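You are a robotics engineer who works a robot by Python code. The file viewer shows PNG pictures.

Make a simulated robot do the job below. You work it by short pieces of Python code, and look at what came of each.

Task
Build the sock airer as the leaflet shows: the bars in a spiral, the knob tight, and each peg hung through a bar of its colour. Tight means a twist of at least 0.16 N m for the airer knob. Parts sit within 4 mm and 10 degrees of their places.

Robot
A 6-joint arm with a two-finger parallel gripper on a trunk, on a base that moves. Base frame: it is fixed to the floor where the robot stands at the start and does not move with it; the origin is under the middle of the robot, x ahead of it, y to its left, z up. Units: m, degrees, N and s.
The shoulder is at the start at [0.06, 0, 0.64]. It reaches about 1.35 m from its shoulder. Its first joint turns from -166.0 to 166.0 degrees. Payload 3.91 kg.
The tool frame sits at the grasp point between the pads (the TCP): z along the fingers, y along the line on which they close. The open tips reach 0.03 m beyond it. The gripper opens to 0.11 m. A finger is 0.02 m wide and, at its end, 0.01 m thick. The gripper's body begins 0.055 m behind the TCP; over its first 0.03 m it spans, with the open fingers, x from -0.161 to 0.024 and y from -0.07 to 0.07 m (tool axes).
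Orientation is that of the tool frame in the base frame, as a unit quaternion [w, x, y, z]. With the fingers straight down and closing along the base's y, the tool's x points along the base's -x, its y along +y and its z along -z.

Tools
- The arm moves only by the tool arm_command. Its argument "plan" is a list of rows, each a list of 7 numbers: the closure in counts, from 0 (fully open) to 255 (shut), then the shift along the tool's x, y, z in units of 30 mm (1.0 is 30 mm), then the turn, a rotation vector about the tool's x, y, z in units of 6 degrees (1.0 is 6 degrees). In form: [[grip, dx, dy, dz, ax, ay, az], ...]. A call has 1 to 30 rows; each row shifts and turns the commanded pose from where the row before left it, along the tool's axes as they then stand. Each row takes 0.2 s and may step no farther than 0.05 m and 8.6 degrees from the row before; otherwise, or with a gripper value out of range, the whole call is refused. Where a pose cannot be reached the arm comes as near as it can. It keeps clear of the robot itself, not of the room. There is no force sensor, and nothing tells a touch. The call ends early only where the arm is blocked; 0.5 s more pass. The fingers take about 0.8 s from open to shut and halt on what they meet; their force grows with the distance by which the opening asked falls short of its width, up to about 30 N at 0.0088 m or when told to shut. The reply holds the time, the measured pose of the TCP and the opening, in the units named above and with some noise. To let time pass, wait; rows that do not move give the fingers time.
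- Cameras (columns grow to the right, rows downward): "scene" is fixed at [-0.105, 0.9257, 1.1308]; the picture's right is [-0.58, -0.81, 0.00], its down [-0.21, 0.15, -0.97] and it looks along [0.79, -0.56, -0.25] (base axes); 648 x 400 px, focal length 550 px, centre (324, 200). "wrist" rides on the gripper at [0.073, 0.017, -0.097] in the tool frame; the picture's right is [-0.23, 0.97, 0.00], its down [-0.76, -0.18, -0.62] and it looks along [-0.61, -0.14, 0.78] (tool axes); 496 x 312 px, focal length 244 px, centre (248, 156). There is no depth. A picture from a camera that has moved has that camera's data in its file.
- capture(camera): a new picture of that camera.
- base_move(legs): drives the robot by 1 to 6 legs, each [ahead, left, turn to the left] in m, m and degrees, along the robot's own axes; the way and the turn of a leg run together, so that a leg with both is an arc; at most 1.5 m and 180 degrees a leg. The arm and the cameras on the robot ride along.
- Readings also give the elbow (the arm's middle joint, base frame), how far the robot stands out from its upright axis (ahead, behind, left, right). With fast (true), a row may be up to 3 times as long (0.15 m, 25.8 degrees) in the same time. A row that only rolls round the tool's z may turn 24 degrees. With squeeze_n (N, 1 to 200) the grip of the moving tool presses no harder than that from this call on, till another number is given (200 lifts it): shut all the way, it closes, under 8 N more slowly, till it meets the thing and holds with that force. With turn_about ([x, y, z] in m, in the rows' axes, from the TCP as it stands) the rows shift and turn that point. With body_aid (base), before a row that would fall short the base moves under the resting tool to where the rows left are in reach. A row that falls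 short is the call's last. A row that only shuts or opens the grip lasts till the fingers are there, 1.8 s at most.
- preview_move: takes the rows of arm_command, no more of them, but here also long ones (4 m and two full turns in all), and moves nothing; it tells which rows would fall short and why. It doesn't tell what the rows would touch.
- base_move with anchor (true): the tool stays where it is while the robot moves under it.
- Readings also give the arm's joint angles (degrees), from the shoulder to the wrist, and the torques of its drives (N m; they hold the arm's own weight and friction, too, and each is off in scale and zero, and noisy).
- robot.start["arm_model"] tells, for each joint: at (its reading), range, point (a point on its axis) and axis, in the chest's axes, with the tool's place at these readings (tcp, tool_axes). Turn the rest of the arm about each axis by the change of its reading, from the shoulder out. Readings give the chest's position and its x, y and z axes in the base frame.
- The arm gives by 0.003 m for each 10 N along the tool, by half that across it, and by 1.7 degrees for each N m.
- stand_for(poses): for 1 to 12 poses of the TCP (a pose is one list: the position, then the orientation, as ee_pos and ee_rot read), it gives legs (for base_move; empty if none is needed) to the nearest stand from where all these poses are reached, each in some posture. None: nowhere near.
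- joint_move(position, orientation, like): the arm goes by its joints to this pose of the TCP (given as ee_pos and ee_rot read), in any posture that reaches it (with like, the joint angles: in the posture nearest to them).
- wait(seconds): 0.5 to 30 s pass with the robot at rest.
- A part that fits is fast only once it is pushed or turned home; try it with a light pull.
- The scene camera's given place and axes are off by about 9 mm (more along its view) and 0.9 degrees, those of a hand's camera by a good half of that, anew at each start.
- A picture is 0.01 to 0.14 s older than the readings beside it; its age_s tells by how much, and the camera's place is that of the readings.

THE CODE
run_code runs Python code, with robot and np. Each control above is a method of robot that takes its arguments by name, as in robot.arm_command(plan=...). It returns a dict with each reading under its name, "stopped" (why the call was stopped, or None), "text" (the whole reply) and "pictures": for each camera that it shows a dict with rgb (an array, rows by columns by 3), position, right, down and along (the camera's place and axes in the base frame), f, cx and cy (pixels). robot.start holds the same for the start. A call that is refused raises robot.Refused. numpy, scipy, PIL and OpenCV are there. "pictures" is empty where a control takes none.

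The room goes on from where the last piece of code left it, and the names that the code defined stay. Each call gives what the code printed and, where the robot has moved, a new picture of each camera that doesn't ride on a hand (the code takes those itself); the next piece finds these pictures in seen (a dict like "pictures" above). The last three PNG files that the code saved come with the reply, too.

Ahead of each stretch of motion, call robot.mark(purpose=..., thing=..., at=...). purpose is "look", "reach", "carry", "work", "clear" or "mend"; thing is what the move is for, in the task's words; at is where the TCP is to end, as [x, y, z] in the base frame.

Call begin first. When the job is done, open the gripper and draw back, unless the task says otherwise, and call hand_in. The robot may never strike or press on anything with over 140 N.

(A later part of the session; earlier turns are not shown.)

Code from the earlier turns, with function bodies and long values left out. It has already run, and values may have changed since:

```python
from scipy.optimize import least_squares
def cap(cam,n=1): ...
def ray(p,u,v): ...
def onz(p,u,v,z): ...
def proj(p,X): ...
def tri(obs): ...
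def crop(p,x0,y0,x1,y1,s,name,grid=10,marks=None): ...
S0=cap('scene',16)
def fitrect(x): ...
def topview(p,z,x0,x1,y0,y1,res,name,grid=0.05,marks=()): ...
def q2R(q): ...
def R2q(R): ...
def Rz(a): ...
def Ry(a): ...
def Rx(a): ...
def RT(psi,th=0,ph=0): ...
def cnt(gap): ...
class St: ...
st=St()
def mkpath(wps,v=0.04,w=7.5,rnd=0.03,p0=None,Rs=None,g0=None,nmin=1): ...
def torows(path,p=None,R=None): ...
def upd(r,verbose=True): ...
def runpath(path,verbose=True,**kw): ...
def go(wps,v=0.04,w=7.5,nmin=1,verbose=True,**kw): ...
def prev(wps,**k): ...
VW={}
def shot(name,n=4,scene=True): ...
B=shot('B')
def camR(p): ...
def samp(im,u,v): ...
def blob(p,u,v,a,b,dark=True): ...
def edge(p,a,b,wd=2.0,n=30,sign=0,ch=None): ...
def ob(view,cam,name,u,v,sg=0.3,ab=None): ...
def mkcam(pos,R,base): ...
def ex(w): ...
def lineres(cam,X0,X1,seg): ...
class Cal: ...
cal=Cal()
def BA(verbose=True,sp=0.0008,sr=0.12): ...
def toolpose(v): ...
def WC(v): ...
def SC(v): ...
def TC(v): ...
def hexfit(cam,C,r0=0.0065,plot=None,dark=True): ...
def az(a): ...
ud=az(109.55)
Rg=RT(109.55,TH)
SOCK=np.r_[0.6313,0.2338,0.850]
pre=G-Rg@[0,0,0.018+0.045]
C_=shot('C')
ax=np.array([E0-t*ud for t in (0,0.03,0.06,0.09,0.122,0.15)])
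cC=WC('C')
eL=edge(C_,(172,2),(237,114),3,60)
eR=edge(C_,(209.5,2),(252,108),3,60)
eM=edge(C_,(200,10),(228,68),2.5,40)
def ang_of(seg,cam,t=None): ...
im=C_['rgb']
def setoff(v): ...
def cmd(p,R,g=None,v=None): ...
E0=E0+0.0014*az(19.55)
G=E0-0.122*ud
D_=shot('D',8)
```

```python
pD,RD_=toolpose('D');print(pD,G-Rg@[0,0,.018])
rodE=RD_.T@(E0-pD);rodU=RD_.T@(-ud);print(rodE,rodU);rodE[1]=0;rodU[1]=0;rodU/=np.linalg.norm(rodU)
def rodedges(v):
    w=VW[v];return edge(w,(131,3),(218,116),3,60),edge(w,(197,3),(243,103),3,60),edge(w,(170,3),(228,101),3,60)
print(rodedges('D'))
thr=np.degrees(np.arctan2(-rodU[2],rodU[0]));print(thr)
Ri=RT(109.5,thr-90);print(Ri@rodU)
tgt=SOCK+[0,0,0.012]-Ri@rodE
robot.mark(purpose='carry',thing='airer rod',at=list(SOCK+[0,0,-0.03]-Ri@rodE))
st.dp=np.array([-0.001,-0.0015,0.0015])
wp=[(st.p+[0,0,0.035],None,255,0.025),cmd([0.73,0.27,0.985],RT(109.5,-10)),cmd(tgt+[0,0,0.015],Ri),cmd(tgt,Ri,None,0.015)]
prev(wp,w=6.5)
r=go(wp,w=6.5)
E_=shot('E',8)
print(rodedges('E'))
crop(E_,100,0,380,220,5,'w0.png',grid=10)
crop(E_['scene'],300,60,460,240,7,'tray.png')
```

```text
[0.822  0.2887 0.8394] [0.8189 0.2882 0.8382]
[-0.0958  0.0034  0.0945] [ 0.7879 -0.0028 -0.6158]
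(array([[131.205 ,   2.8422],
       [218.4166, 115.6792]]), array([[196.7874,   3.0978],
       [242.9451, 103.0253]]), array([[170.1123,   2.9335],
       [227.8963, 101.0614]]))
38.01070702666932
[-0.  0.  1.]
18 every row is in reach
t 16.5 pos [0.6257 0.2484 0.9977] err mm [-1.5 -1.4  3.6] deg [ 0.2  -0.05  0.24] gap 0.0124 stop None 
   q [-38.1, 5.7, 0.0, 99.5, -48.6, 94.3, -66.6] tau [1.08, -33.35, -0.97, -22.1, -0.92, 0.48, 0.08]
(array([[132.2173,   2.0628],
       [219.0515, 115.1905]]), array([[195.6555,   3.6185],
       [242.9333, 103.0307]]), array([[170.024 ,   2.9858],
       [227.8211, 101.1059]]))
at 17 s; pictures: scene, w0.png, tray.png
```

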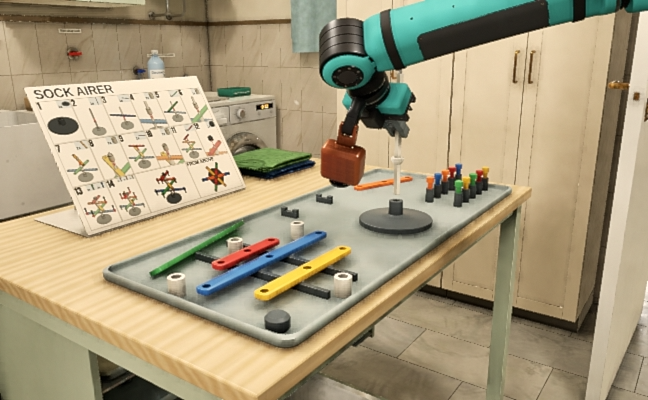

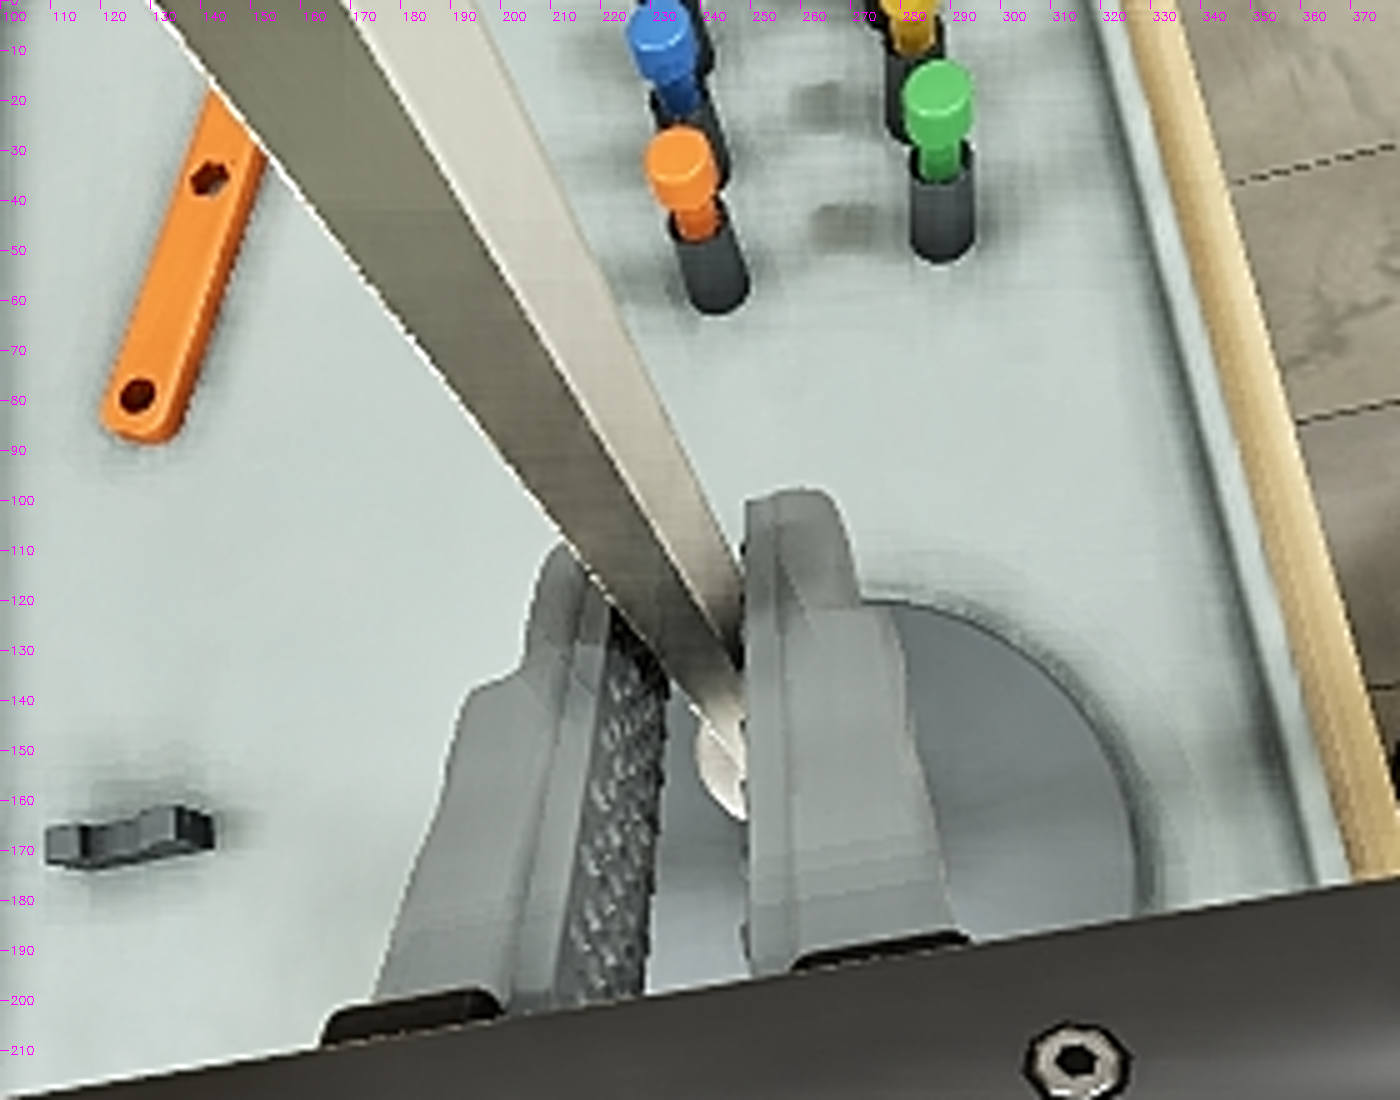

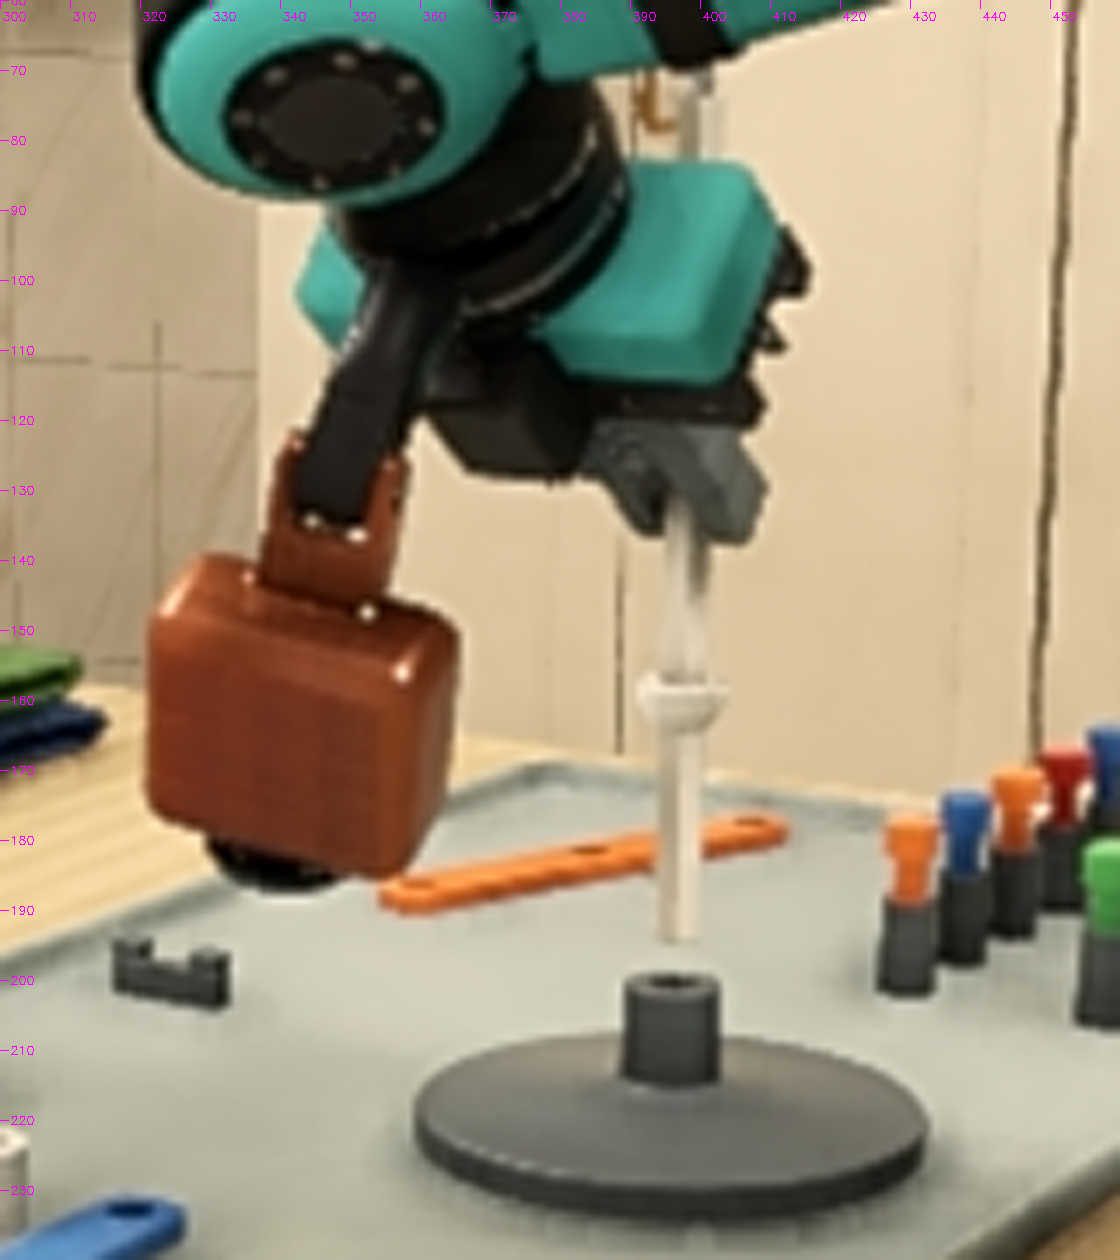

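```python
E_['rgb']=cap('wrist',24)['rgb'];E_['scene']=cap('scene',24)
def rimpts(cam,C,r,angs,wd=0.003,sign=1,ch=lambda im:im.mean(-1)):
    an=np.radians(angs);rr=np.linspace(r-wd,r+wd,61)
    P=np.array(C)+np.stack([np.cos(an)[:,None]*rr,np.sin(an)[:,None]*rr,0*an[:,None]*rr],-1);uv=proj(cam,P)
    I=samp(ch(cam['rgb']),uv[...,0],uv[...,1]);g=np.gradient(I,axis=1);g=np.abs(g) if sign==0 else g*sign;k=np.argmax(g,1)
    return uv[np.arange(len(an)),k]
def onzs(cam,uv,z): return np.array([onz(cam,u,v,z) for u,v in uv])
def circfit(cam,uv,z,C0,r=None):
    P=onzs(cam,uv,z)[:,:2]
    f=least_squares(lambda x:(np.linalg.norm(P-x[:2],axis=1)-(x[2] if r is None else r))*1000,np.r_[C0[:2],0.02] if r is None else C0[:2],loss='soft_l1',f_scale=0.2)
    return f.x,np.std(f.fun)
cB=WC('B');cE=WC('E')
uvB=rimpts(cB,[*SOCK[:2],0.815],0.065,np.arange(-35,150,2.),0.004)
for z in(0.811,0.813,0.815,0.817,0.819): print(z,circfit(cB,uvB,z,SOCK))
uvE=rimpts(cE,[*SOCK[:2],0.815],0.065,np.arange(195,280,1.5),0.004)
crop(B,160,0,340,170,6,'w0.png',marks=uvB);crop(E_,220,105,345,200,9,'tray.png',marks=uvE)
sE=SC('E')
def centre_row(cam,v,u0,u1,wd=2):
    a=edge(cam,(u0,v[0]),(u0,v[1]),wd,12);b=edge(cam,(u1,v[0]),(u1,v[1]),wd,12);return a,b
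for nm,v,u0,u1 in(('rod',(184,193),393.8,399.6),('sock',(203,212),389,402.8)):
    a,b=centre_row(sE,v,u0,u1);m=(a+b).mean(0)/2;d=ray(sE,*m);print(nm,a.ravel(),b.ravel(),m,np.degrees(np.arctan2(d[1],d[0])))
crop(sE,380,150,412,220,16,'top.png',grid=5)
print(rodedges('E'))
```

```text
0.811 (array([0.6321, 0.2365, 0.0695]), np.float64(0.6094457799328564))
0.813 (array([0.6317, 0.2356, 0.0689]), np.float64(0.6033803353277375))
0.815 (array([0.6312, 0.2347, 0.0682]), np.float64(0.5973314566641799))
0.817 (array([0.6308, 0.2339, 0.0675]), np.float64(0.5912989223090788))
0.819 (array([0.6304, 0.233 , 0.0669]), np.float64(0.5852825884328517))
rod [393.5102 184.     394.2299 193.    ] [400.228  184.     399.1987 193.    ] [396.7917 188.5   ] -42.96779441676721
sock [389.1936 203.     388.7897 212.    ] [402.9013 203.     402.9321 212.    ] [395.9542 207.5   ] -42.93589477061668
(array([[132.2196,   2.061 ],
       [219.0521, 115.19  ]]), array([[195.5183,   3.6816],
       [242.9646, 103.0163]]), array([[170.0271,   2.984 ],
       [227.8266, 101.1026]]))
at 17 s; pictures: w0.png, tray.png, top.png
```

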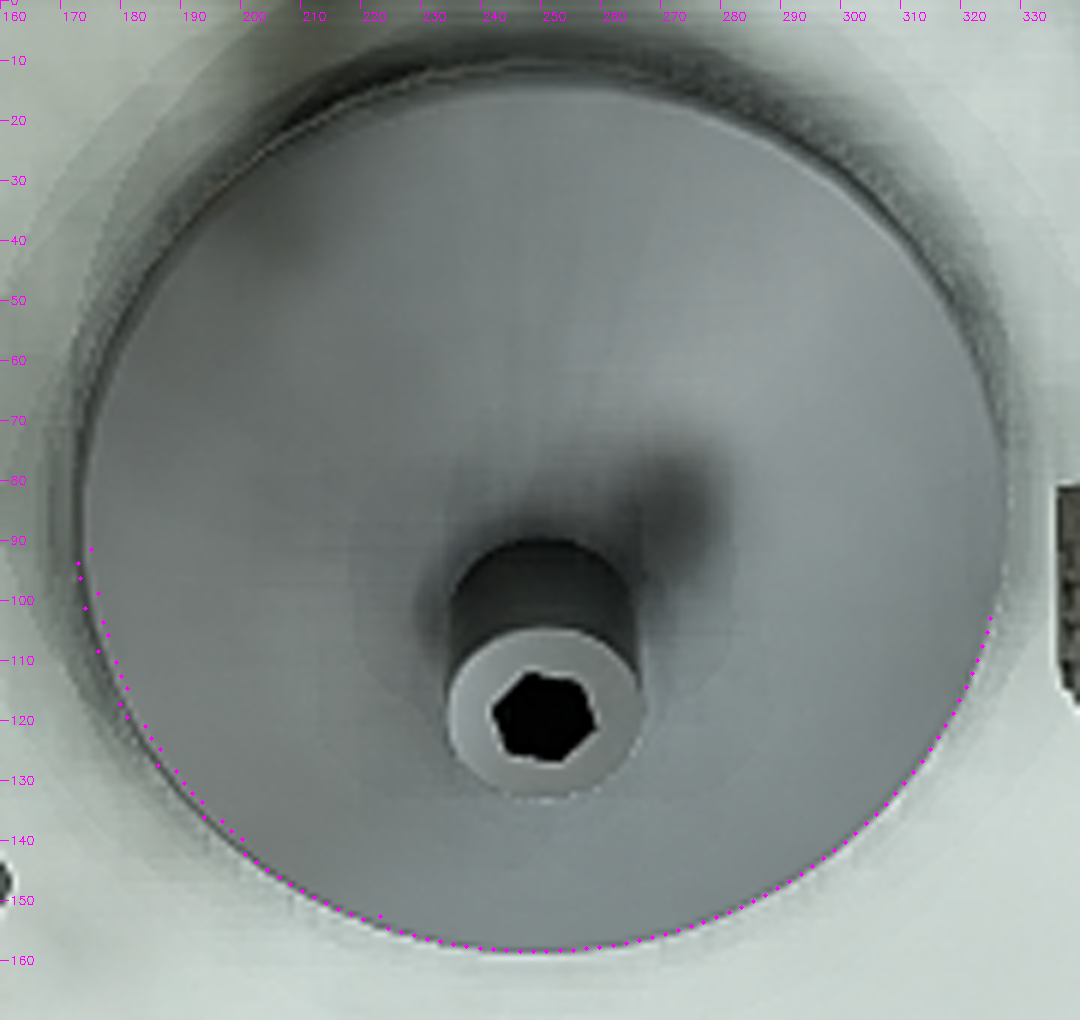

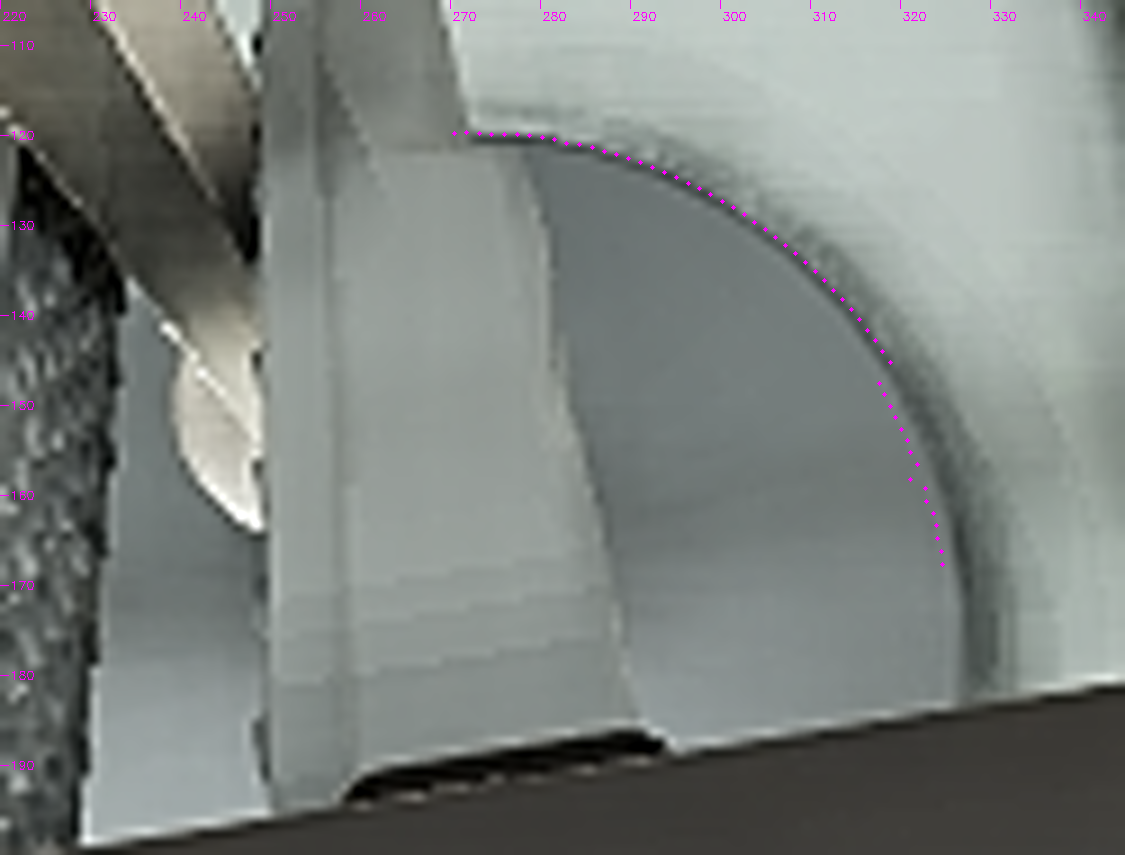

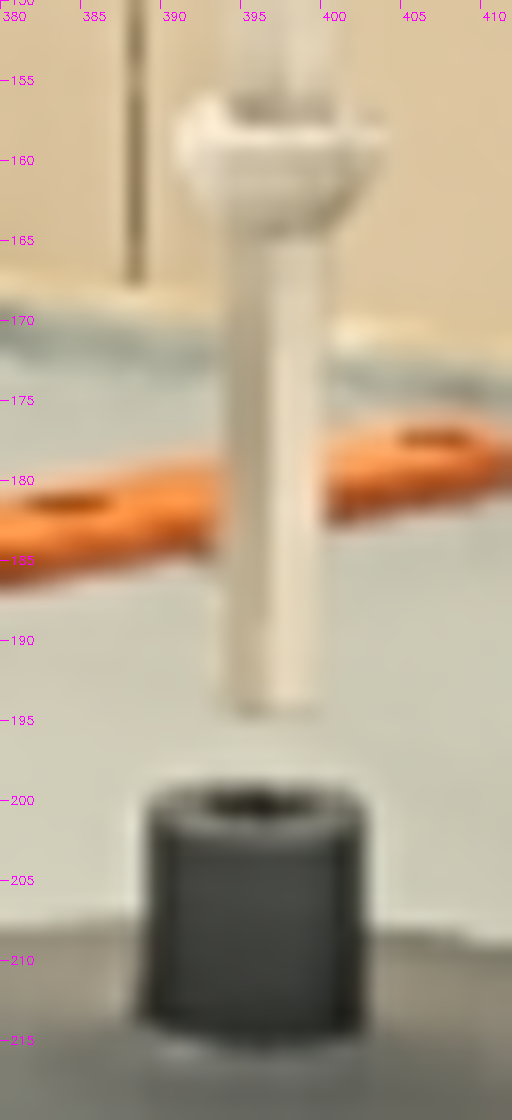

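```python
eD=rodedges('D');eE=rodedges('E');tc=TC('E')
nU=np.cross([0,1,0],rodU);nU=nU if nU[2]<0 else -nU   # from rod toward the camera side
def rodmodel(x,AF=0.012):
    # x: y,h at grasp; y,h slope; roll
    Gp=rodE+0.122*rodU+x[0]*np.array([0,1,0])+x[1]*nU;U=rodU+x[2]*np.array([0,1,0])+x[3]*nU
    rc=AF/np.sqrt(3);V=[rc*(np.cos(np.radians(a)+x[4])*np.array([0,1.,0])+np.sin(np.radians(a)+x[4])*nU) for a in(0,60,120,180)]
    return Gp,U,V
def f(x,AF):
    Gp,U,V=rodmodel(x,AF);R=[]
    for v,seg,sg in((V[0],eD[1],.2),(V[1],(eD[2]+eE[2])/2,.2),(V[2],eE[0],.4),(V[3],eD[0],.4)): R+=list(lineres(tc,Gp+v,Gp+v+0.05*U,seg)/sg)
    return np.r_[R,x[0]/0.0003,x[1]/0.0015,x[2]/0.004,x[3]/0.006,x[4]/0.05]
pE,RE=toolpose('E')
for AF in(0.0116,0.012):
    q=least_squares(f,np.zeros(5),args=(AF,),x_scale=1e-3);Gp,U,V=rodmodel(q.x,AF);tip=Gp-0.122*U
    print(AF,q.x,np.round(q.fun,1),'tip tool',tip,'world',pE+RE@tip,'dir',RE@U)
uvE=np.r_[rimpts(cE,[*SOCK[:2],0.816],0.0678,np.arange(222,275,1.5),0.003),rimpts(cE,[*SOCK[:2],0.816],0.0678,np.arange(187,205,1.5),0.002,sign=-1)]
uvB=rimpts(cB,[*SOCK[:2],0.816],0.0678,np.arange(25,145,2.),0.003)
xb,sb=circfit(cB,uvB,0.816,SOCK);print(xb,sb);print(circfit(cE,uvE[:36],0.816,SOCK,xb[2]),circfit(cE,uvE,0.816,SOCK,xb[2]))
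print(proj(sE,pE+RE@tip),proj(sE,SOCK))
crop(E_,220,105,345,200,9,'tray.png',marks=uvE)
print(blob(E_,127.3,79.3,3.5,3.5),blob(E_,142,35.7,4,3.3),proj(cE,np.array([cal.P['oL'],cal.P['oC']])))
```

```text
0.0116 [0.0003 0.0011 0.0013 0.0015 0.005 ] [ 0.4  0.7 -0.4 -0.2  0.6  0.3 -0.4 -0.7  1.1  0.7  0.3  0.3  0.1] tip tool [-0.0963  0.0002  0.0938] world [0.6308 0.2345 0.8639] dir [-0.003   0.0001  1.    ]
0.012 [-0.0002 -0.0001 -0.0005 -0.0025  0.006 ] [ 0.   0.1 -0.3 -0.3  0.8  0.5 -0.3 -0.6 -0.5 -0.1 -0.1 -0.4  0.1] tip tool [-0.0959 -0.0001  0.0943] world [0.6313 0.2339 0.8639] dir [ 0.0001 -0.0031  1.    ]
[0.6314 0.2337 0.069 ] 0.15274032846909294
(array([0.631 , 0.2341]), np.float64(0.173923872192074)) (array([0.6321, 0.2337]), np.float64(0.35110540988312566))
[396.2648 193.6196] [396.0865 200.672 ]
(127.56, 79.24) (141.97, 35.83) [[127.5379  79.6377]
 [142.406   36.5613]]
at 17 s; pictures: tray.png
```

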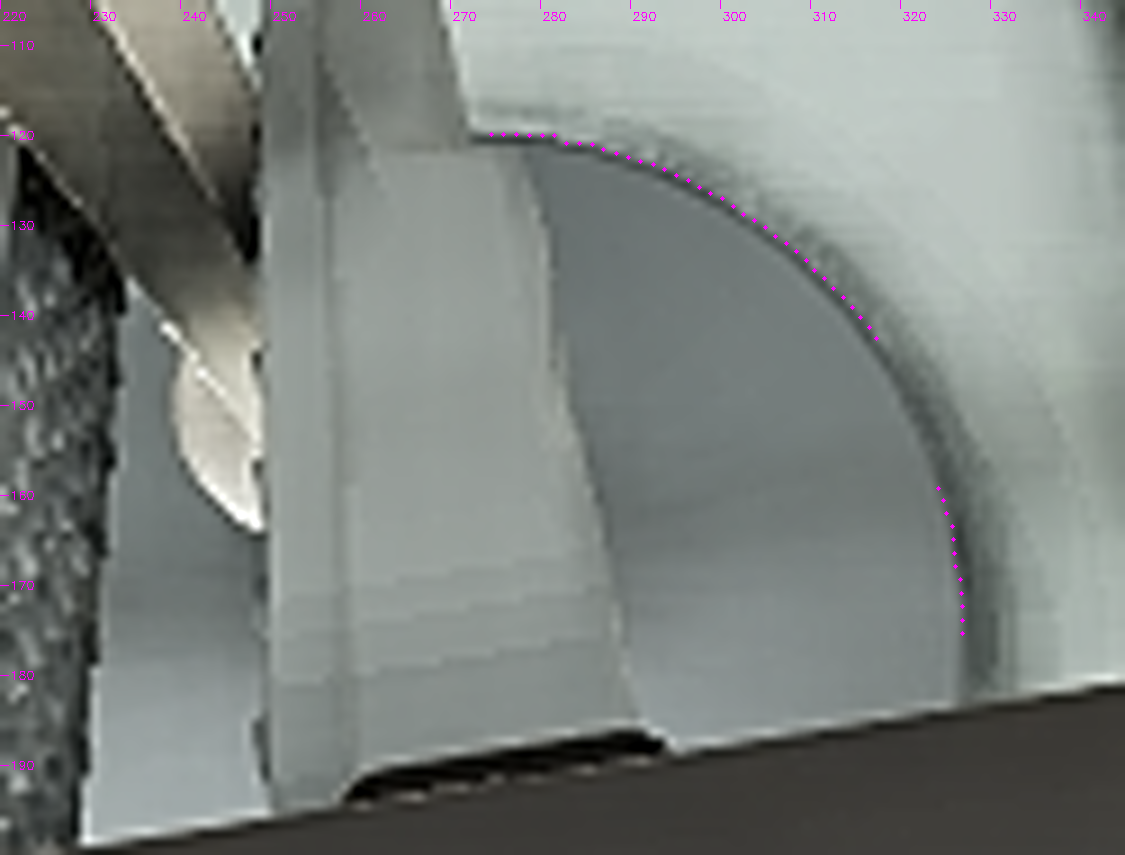

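```python
p_before=st.mp.copy()
r=go([(st.p+0.0003*az(47)+[0,0,-0.009],None,255,0.006),(st.p+0.0003*az(47)+[0,0,-0.0175],None,255,0.003)])
print((st.mp-p_before)*1000)
F_=shot('F',8);print(rodedges('F'))
crop(F_['scene'],370,140,422,225,12,'top.png',grid=5)
```

```text
t 18.2 pos [0.627  0.2499 0.9782] err mm [-0.4 -0.2  1.6] deg [ 0.2  -0.05  0.24] gap 0.0124 stop None 
   q [-38.1, 6.1, 0.0, 101.0, -48.5, 93.0, -65.1] tau [-0.73, -33.59, -1.28, -21.48, -0.97, 0.57, 0.14]
[  1.3   1.5 -19.5]
(array([[131.8993,   2.3076],
       [219.0828, 115.1663]]), array([[196.4074,   3.2726],
       [242.8458, 103.0709]]), array([[169.7659,   3.1385],
       [227.8067, 101.1144]]))
at 18 s; pictures: scene, top.png
```

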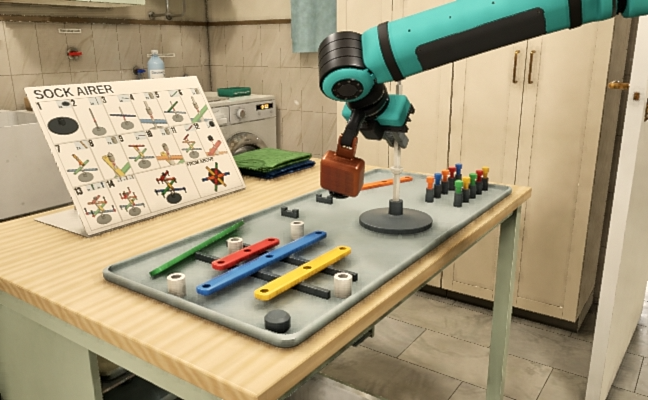

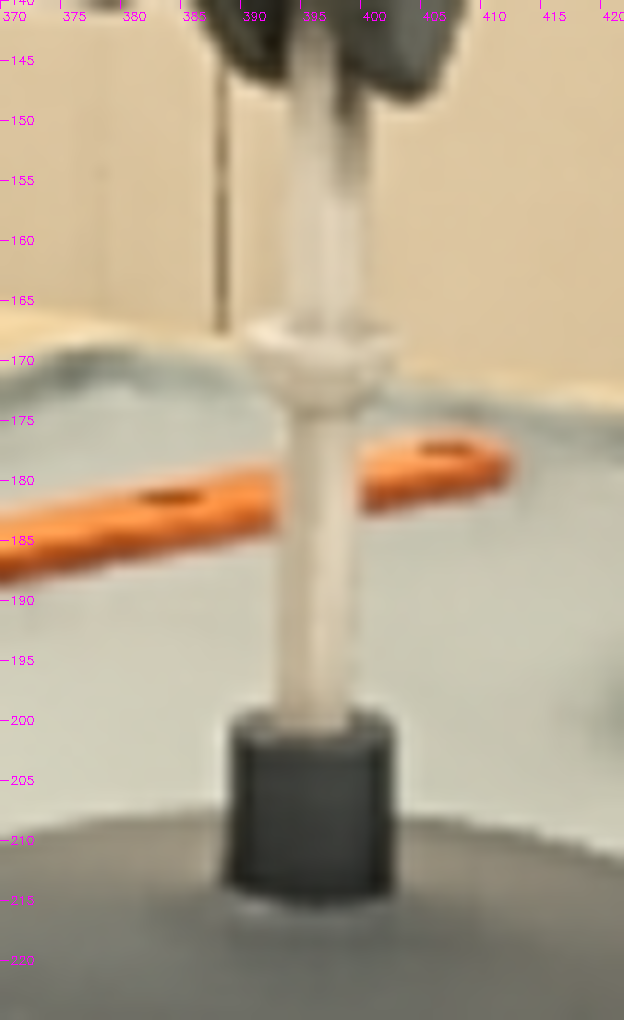

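```python
robot.mark(purpose='work',thing='airer rod',at=list(st.mp+[0,0,-0.028]))
r=go([(st.p+[-0.0003,-0.0003,-0.028],None,255,0.007)])
F2=shot('F2',8);print(rodedges('F2'));print('tip z',(toolpose('F2')[0]+toolpose('F2')[1]@tip))
crop(F2['scene'],370,140,422,240,10,'top.png',grid=5)
crop(F2,100,0,380,220,4,'w0.png',grid=10)
```

```text
t 19.4 pos [0.626  0.2483 0.9556] err mm [-1.1 -1.5  7. ] deg [ 0.17 -0.09  0.18] gap 0.0124 stop None 
   q [-38.1, 6.6, 0.0, 102.9, -48.5, 91.4, -63.3] tau [1.72, -29.95, -1.65, -16.52, 0.43, 0.48, 0.06]
(array([[132.0768,   2.1709],
       [219.1344, 115.1266]]), array([[196.5283,   3.217 ],
       [242.8755, 103.0573]]), array([[169.9716,   3.0168],
       [227.8419, 101.0935]]))
tip z [0.6316 0.2337 0.8214]
at 19 s; pictures: scene, top.png, w0.png
```

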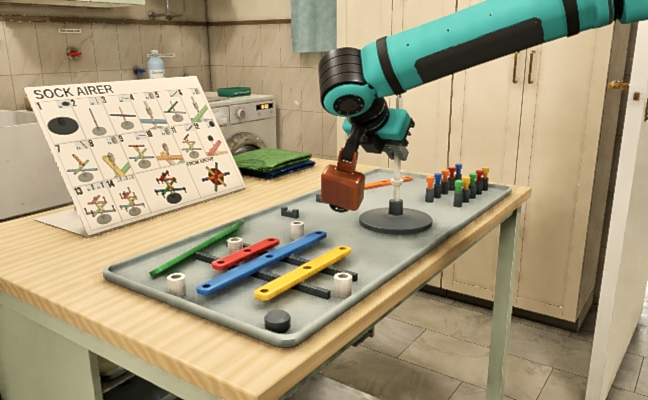

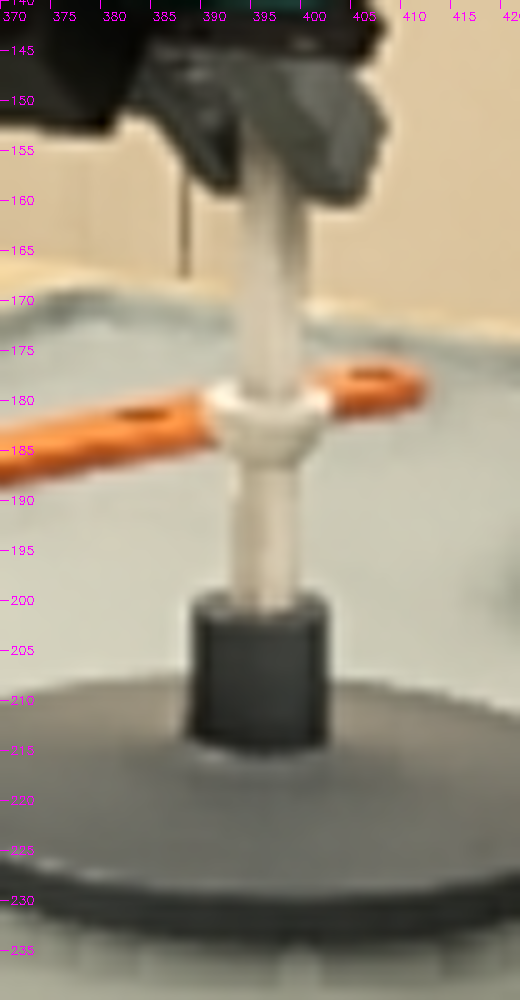

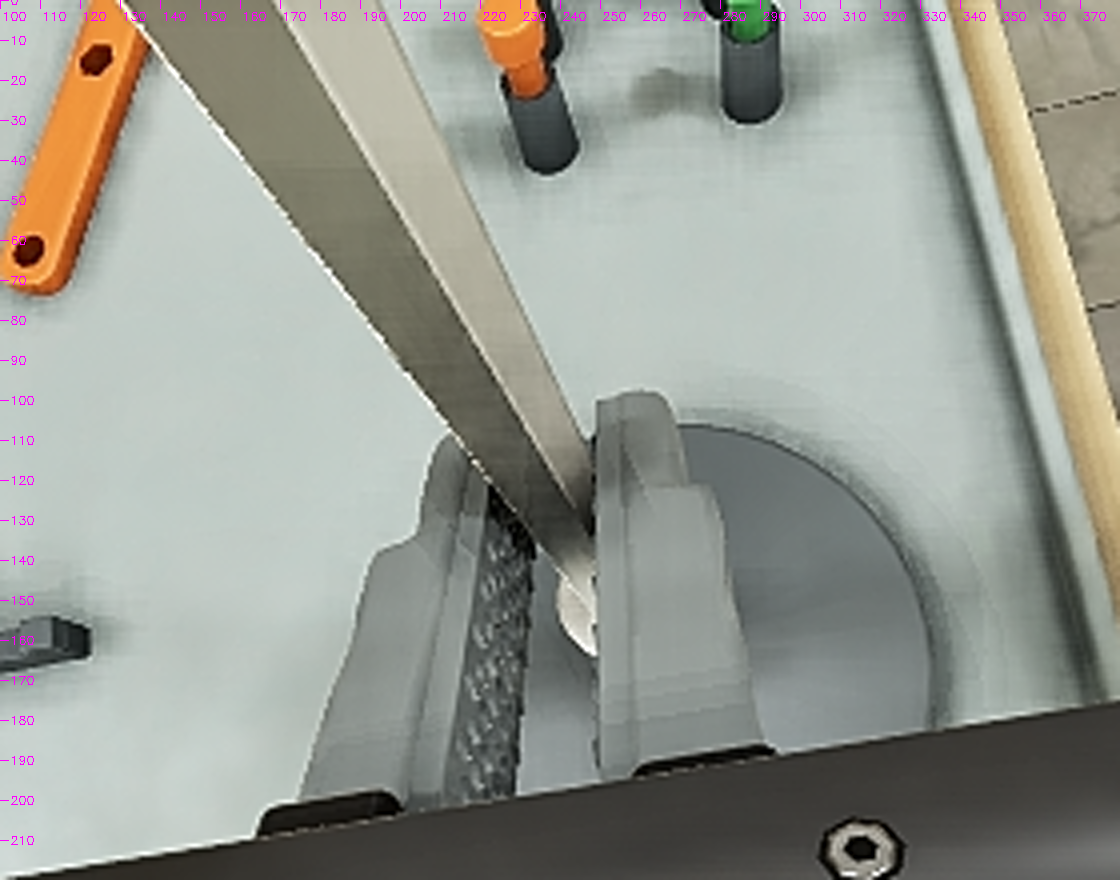

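```python
for i in range(2):
    r=go([(st.p+[0,0,-0.004],None,255,0.004)])
F3=shot('F3',8);print(rodedges('F3'));print('tip z',(toolpose('F3')[0]+toolpose('F3')[1]@tip))
a=np.concatenate([F2['scene']['rgb'][140:240,370:422],F3['scene']['rgb'][140:240,370:422]],1);crop(a,0,0,104,100,10,'top.png',grid=5)
a=np.concatenate([F2['rgb'][90:200,210:290],F3['rgb'][90:200,210:290]],1);crop(a,0,0,160,110,8,'w0.png',grid=10)
```

```text
t 20.1 pos [0.626  0.2485 0.9556] err mm [-1.1 -1.3 11. ] deg [ 0.09 -0.03  0.14] gap 0.0124 stop None 
   q [-38.2, 6.8, 0.0, 102.9, -48.6, 91.4, -63.2] tau [-1.19, -21.09, -0.79, -9.55, 3.14, -0.76, 0.18]
t 20.8 pos [0.6254 0.2491 0.9535] err mm [-1.7 -0.7 12.9] deg [-0.73 -0.39  0.06] gap 0.0125 stop None 
   q [-38.3, 7.1, 0.0, 103.0, -49.2, 91.7, -62.8] tau [-2.84, -14.7, -1.0, -6.85, 4.87, -2.09, 0.25]
(array([[133.5557,   1.0323],
       [219.4299, 114.8991]]), array([[196.1188,   3.4053],
       [243.1695, 102.922 ]]), array([[170.9614,   2.431 ],
       [228.1505, 100.9109]]))
tip z [0.6325 0.2321 0.82  ]
at 21 s; pictures: scene, top.png, w0.png
```

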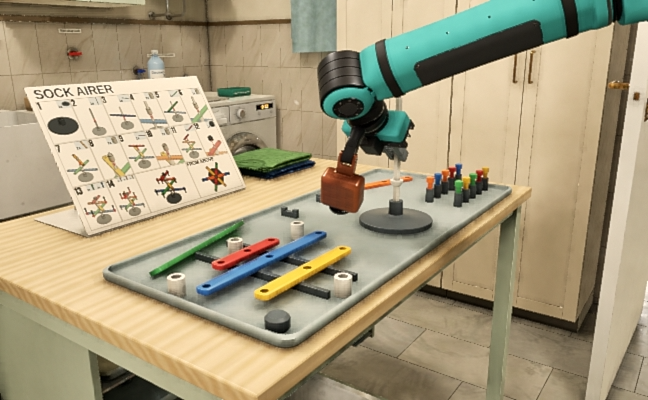

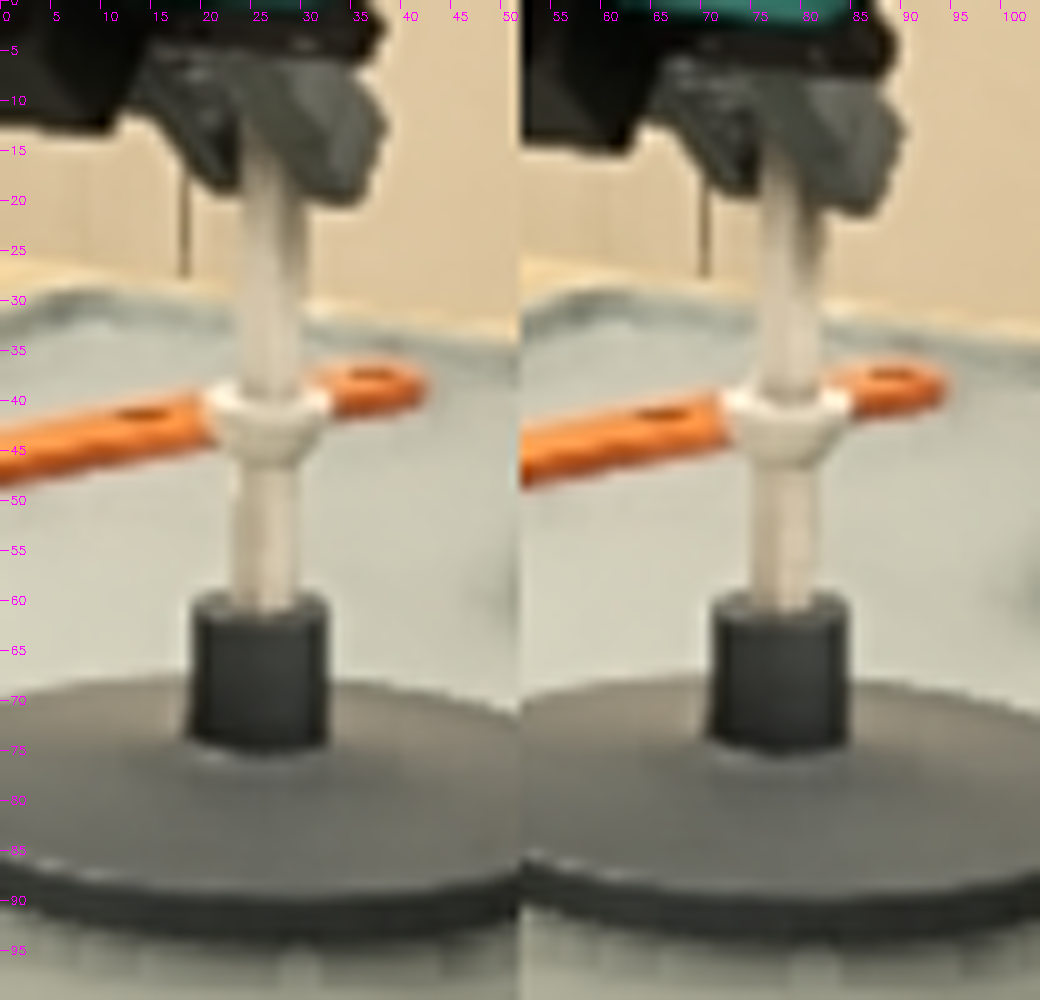

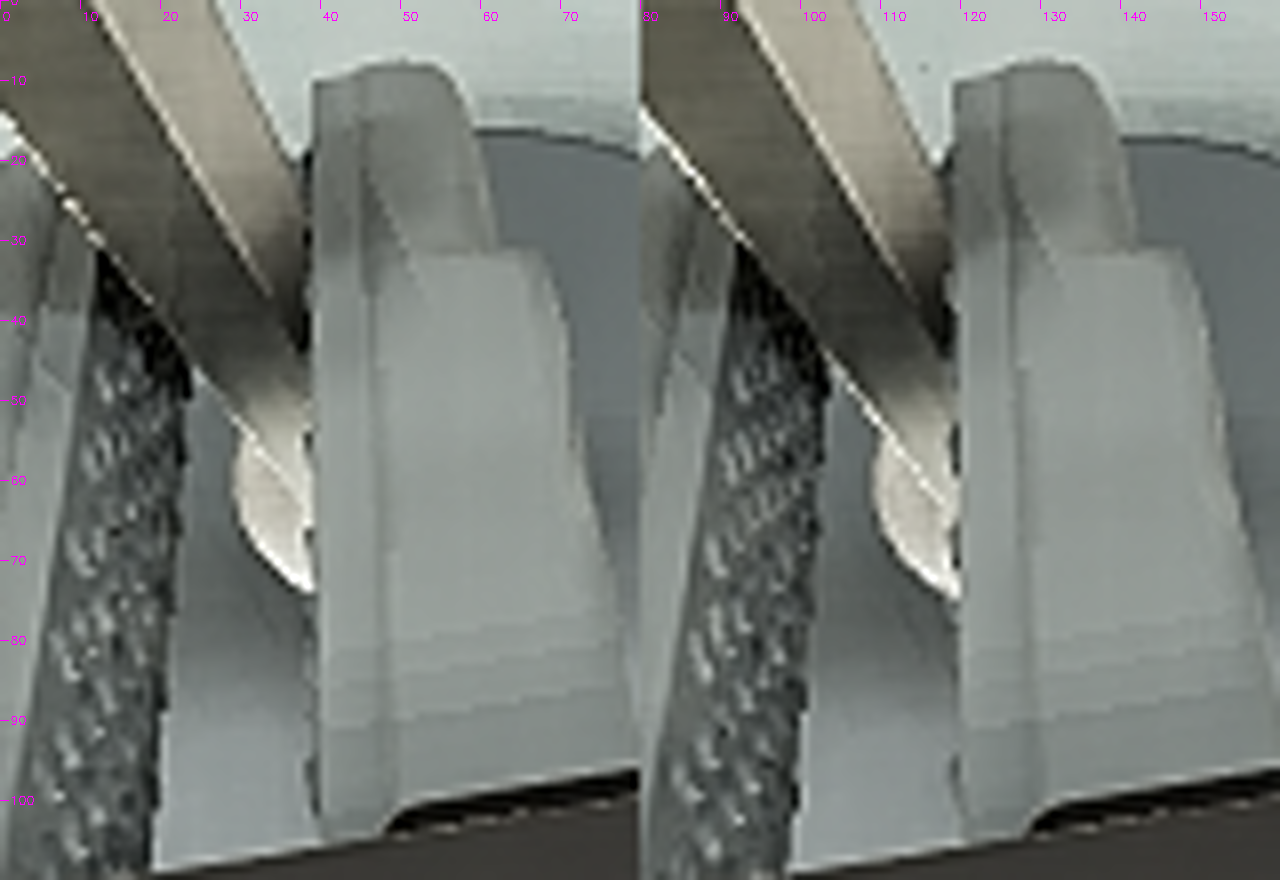

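```python
r=go([([st.p[0],st.p[1],0.9585],None,255,0.008)])
F4=shot('F4',8);print(rodedges('F4'));print('tip z',(toolpose('F4')[0]+toolpose('F4')[1]@tip))
a=np.concatenate([F2['scene']['rgb'][140:240,355:440],F4['scene']['rgb'][140:240,355:440]],1);crop(a,0,0,170,100,9,'top.png',grid=5)
```

```text
t 21.9 pos [0.6284 0.247  0.9611] err mm [ 1.3 -2.8  2.6] deg [0.14 0.05 0.11] gap 0.0124 stop None 
   q [-38.0, 6.6, 0.0, 102.3, -48.5, 91.8, -63.9] tau [0.06, -33.34, -1.35, -21.79, -0.86, 0.51, 0.12]
(array([[133.2095,   1.2989],
       [219.7507, 114.6521]]), array([[197.3666,   2.8314],
       [243.0944, 102.9566]]), array([[171.3328,   2.2112],
       [228.2679, 100.8414]]))
tip z [0.6331 0.2326 0.8279]
at 22 s; pictures: scene, top.png
```

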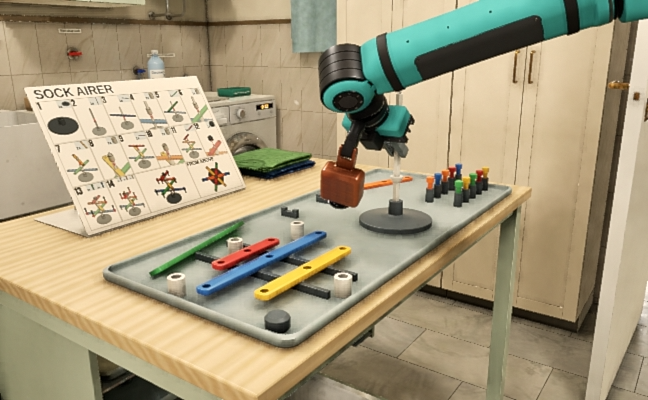

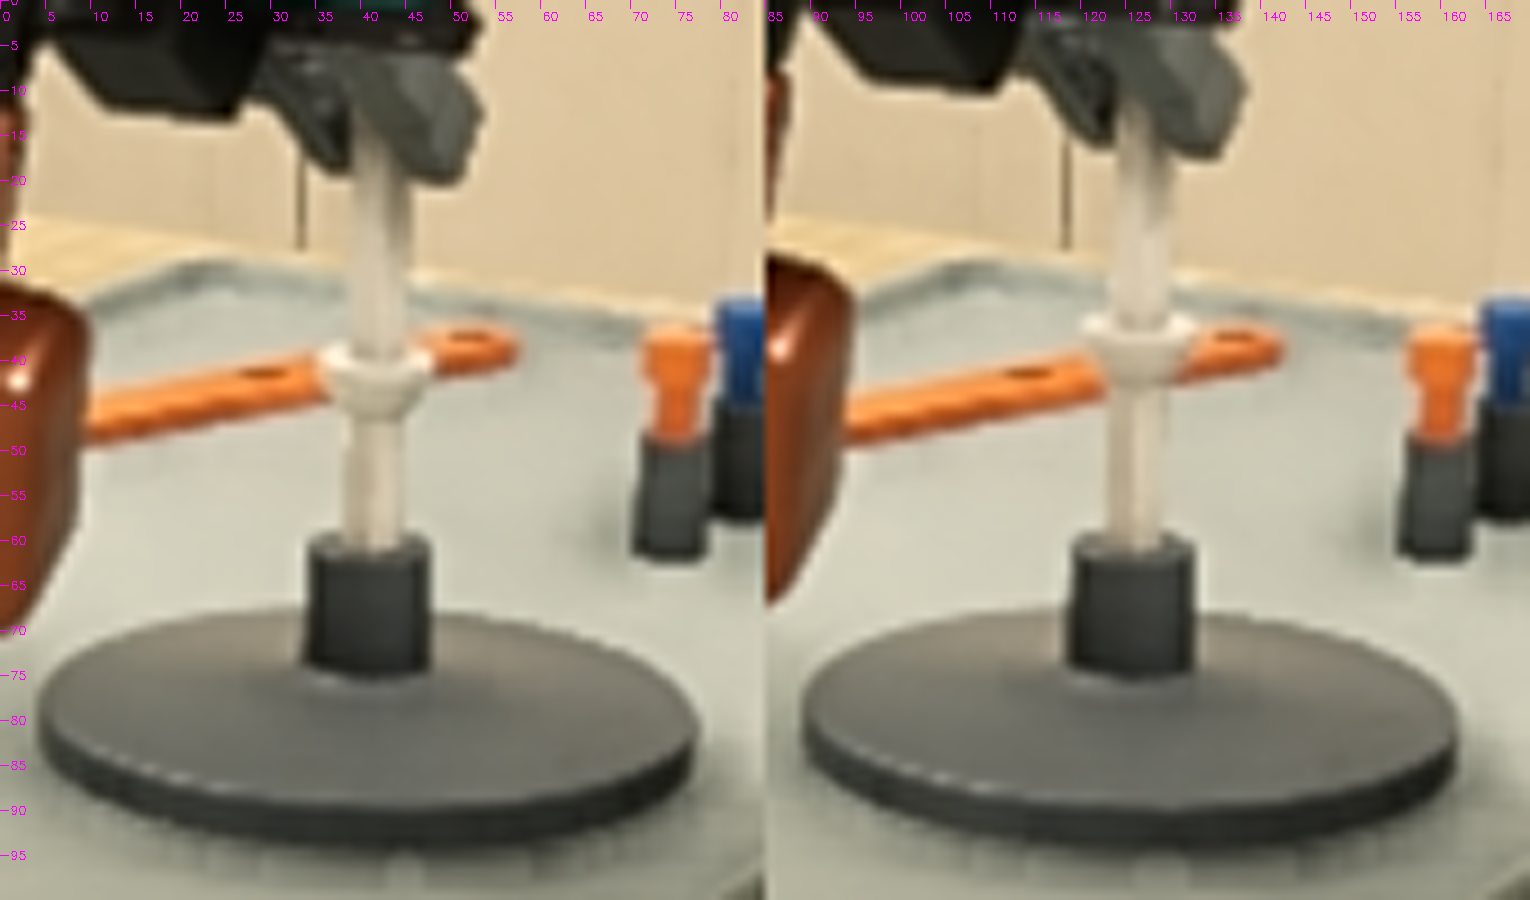

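```python
robot.mark(purpose='carry',thing='airer rod',at=[0.626,0.2483,0.9556])
r=go([([st.p[0],st.p[1],0.9515],None,255,0.006)])
robot.mark(purpose='clear',thing='airer rod',at=list(st.mp-st.R@[0,0,0.05]))
r=runpath([(st.p,st.R,cnt(0.034))],False)
bC=cal.P['bC'];Rb=RT(109.5)
st.dp=np.array([-0.001,-0.002,0.002]);st.dR=np.eye(3)
pre=np.r_[bC[:2],0.8257+0.03+0.022]
back=st.p-st.R@[0,0,0.05]
robot.mark(purpose='reach',thing='blue bar',at=[bC[0],bC[1],0.846])
wp=[(back,None,None,0.025),cmd([0.592,0.45,0.97],RT(109.5,-15)),cmd(pre+[0,0,0.025],Rb),cmd(pre,Rb,None,0.02)]
r=go(wp)
G_=shot('G',8);cG=WC('G')
crop(G_,100,0,400,220,5,'w0.png',grid=10,marks=proj(cG,np.array([cal.P[k] for k in('bC','rC','yC','bL','rL','rR','s2','s4')])))
crop(G_['scene'],370,80,430,240,7,'top.png',grid=10)
```

```text
t 22.7 pos [0.6263 0.249  0.9547] err mm [-0.8 -0.8  3.2] deg [-0.19 -0.15  0.18] gap 0.0124 stop None 
   q [-38.2, 6.7, 0.0, 102.9, -48.7, 91.5, -63.2] tau [-1.46, -33.56, -0.35, -20.95, -0.63, 0.69, 0.12]
t 26.5 pos [0.5832 0.5378 0.8766] err mm [ 0.  -3.3  0.9] deg [ 0.09 -0.07  0.13] gap 0.0344 stop None 
   q [-45.9, 16.1, 0.0, 90.4, 0.0, 73.1, -63.8] tau [0.52, -43.53, -1.39, -21.27, 0.21, 0.18, 0.07]
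at 26 s; pictures: scene, w0.png, top.png
```

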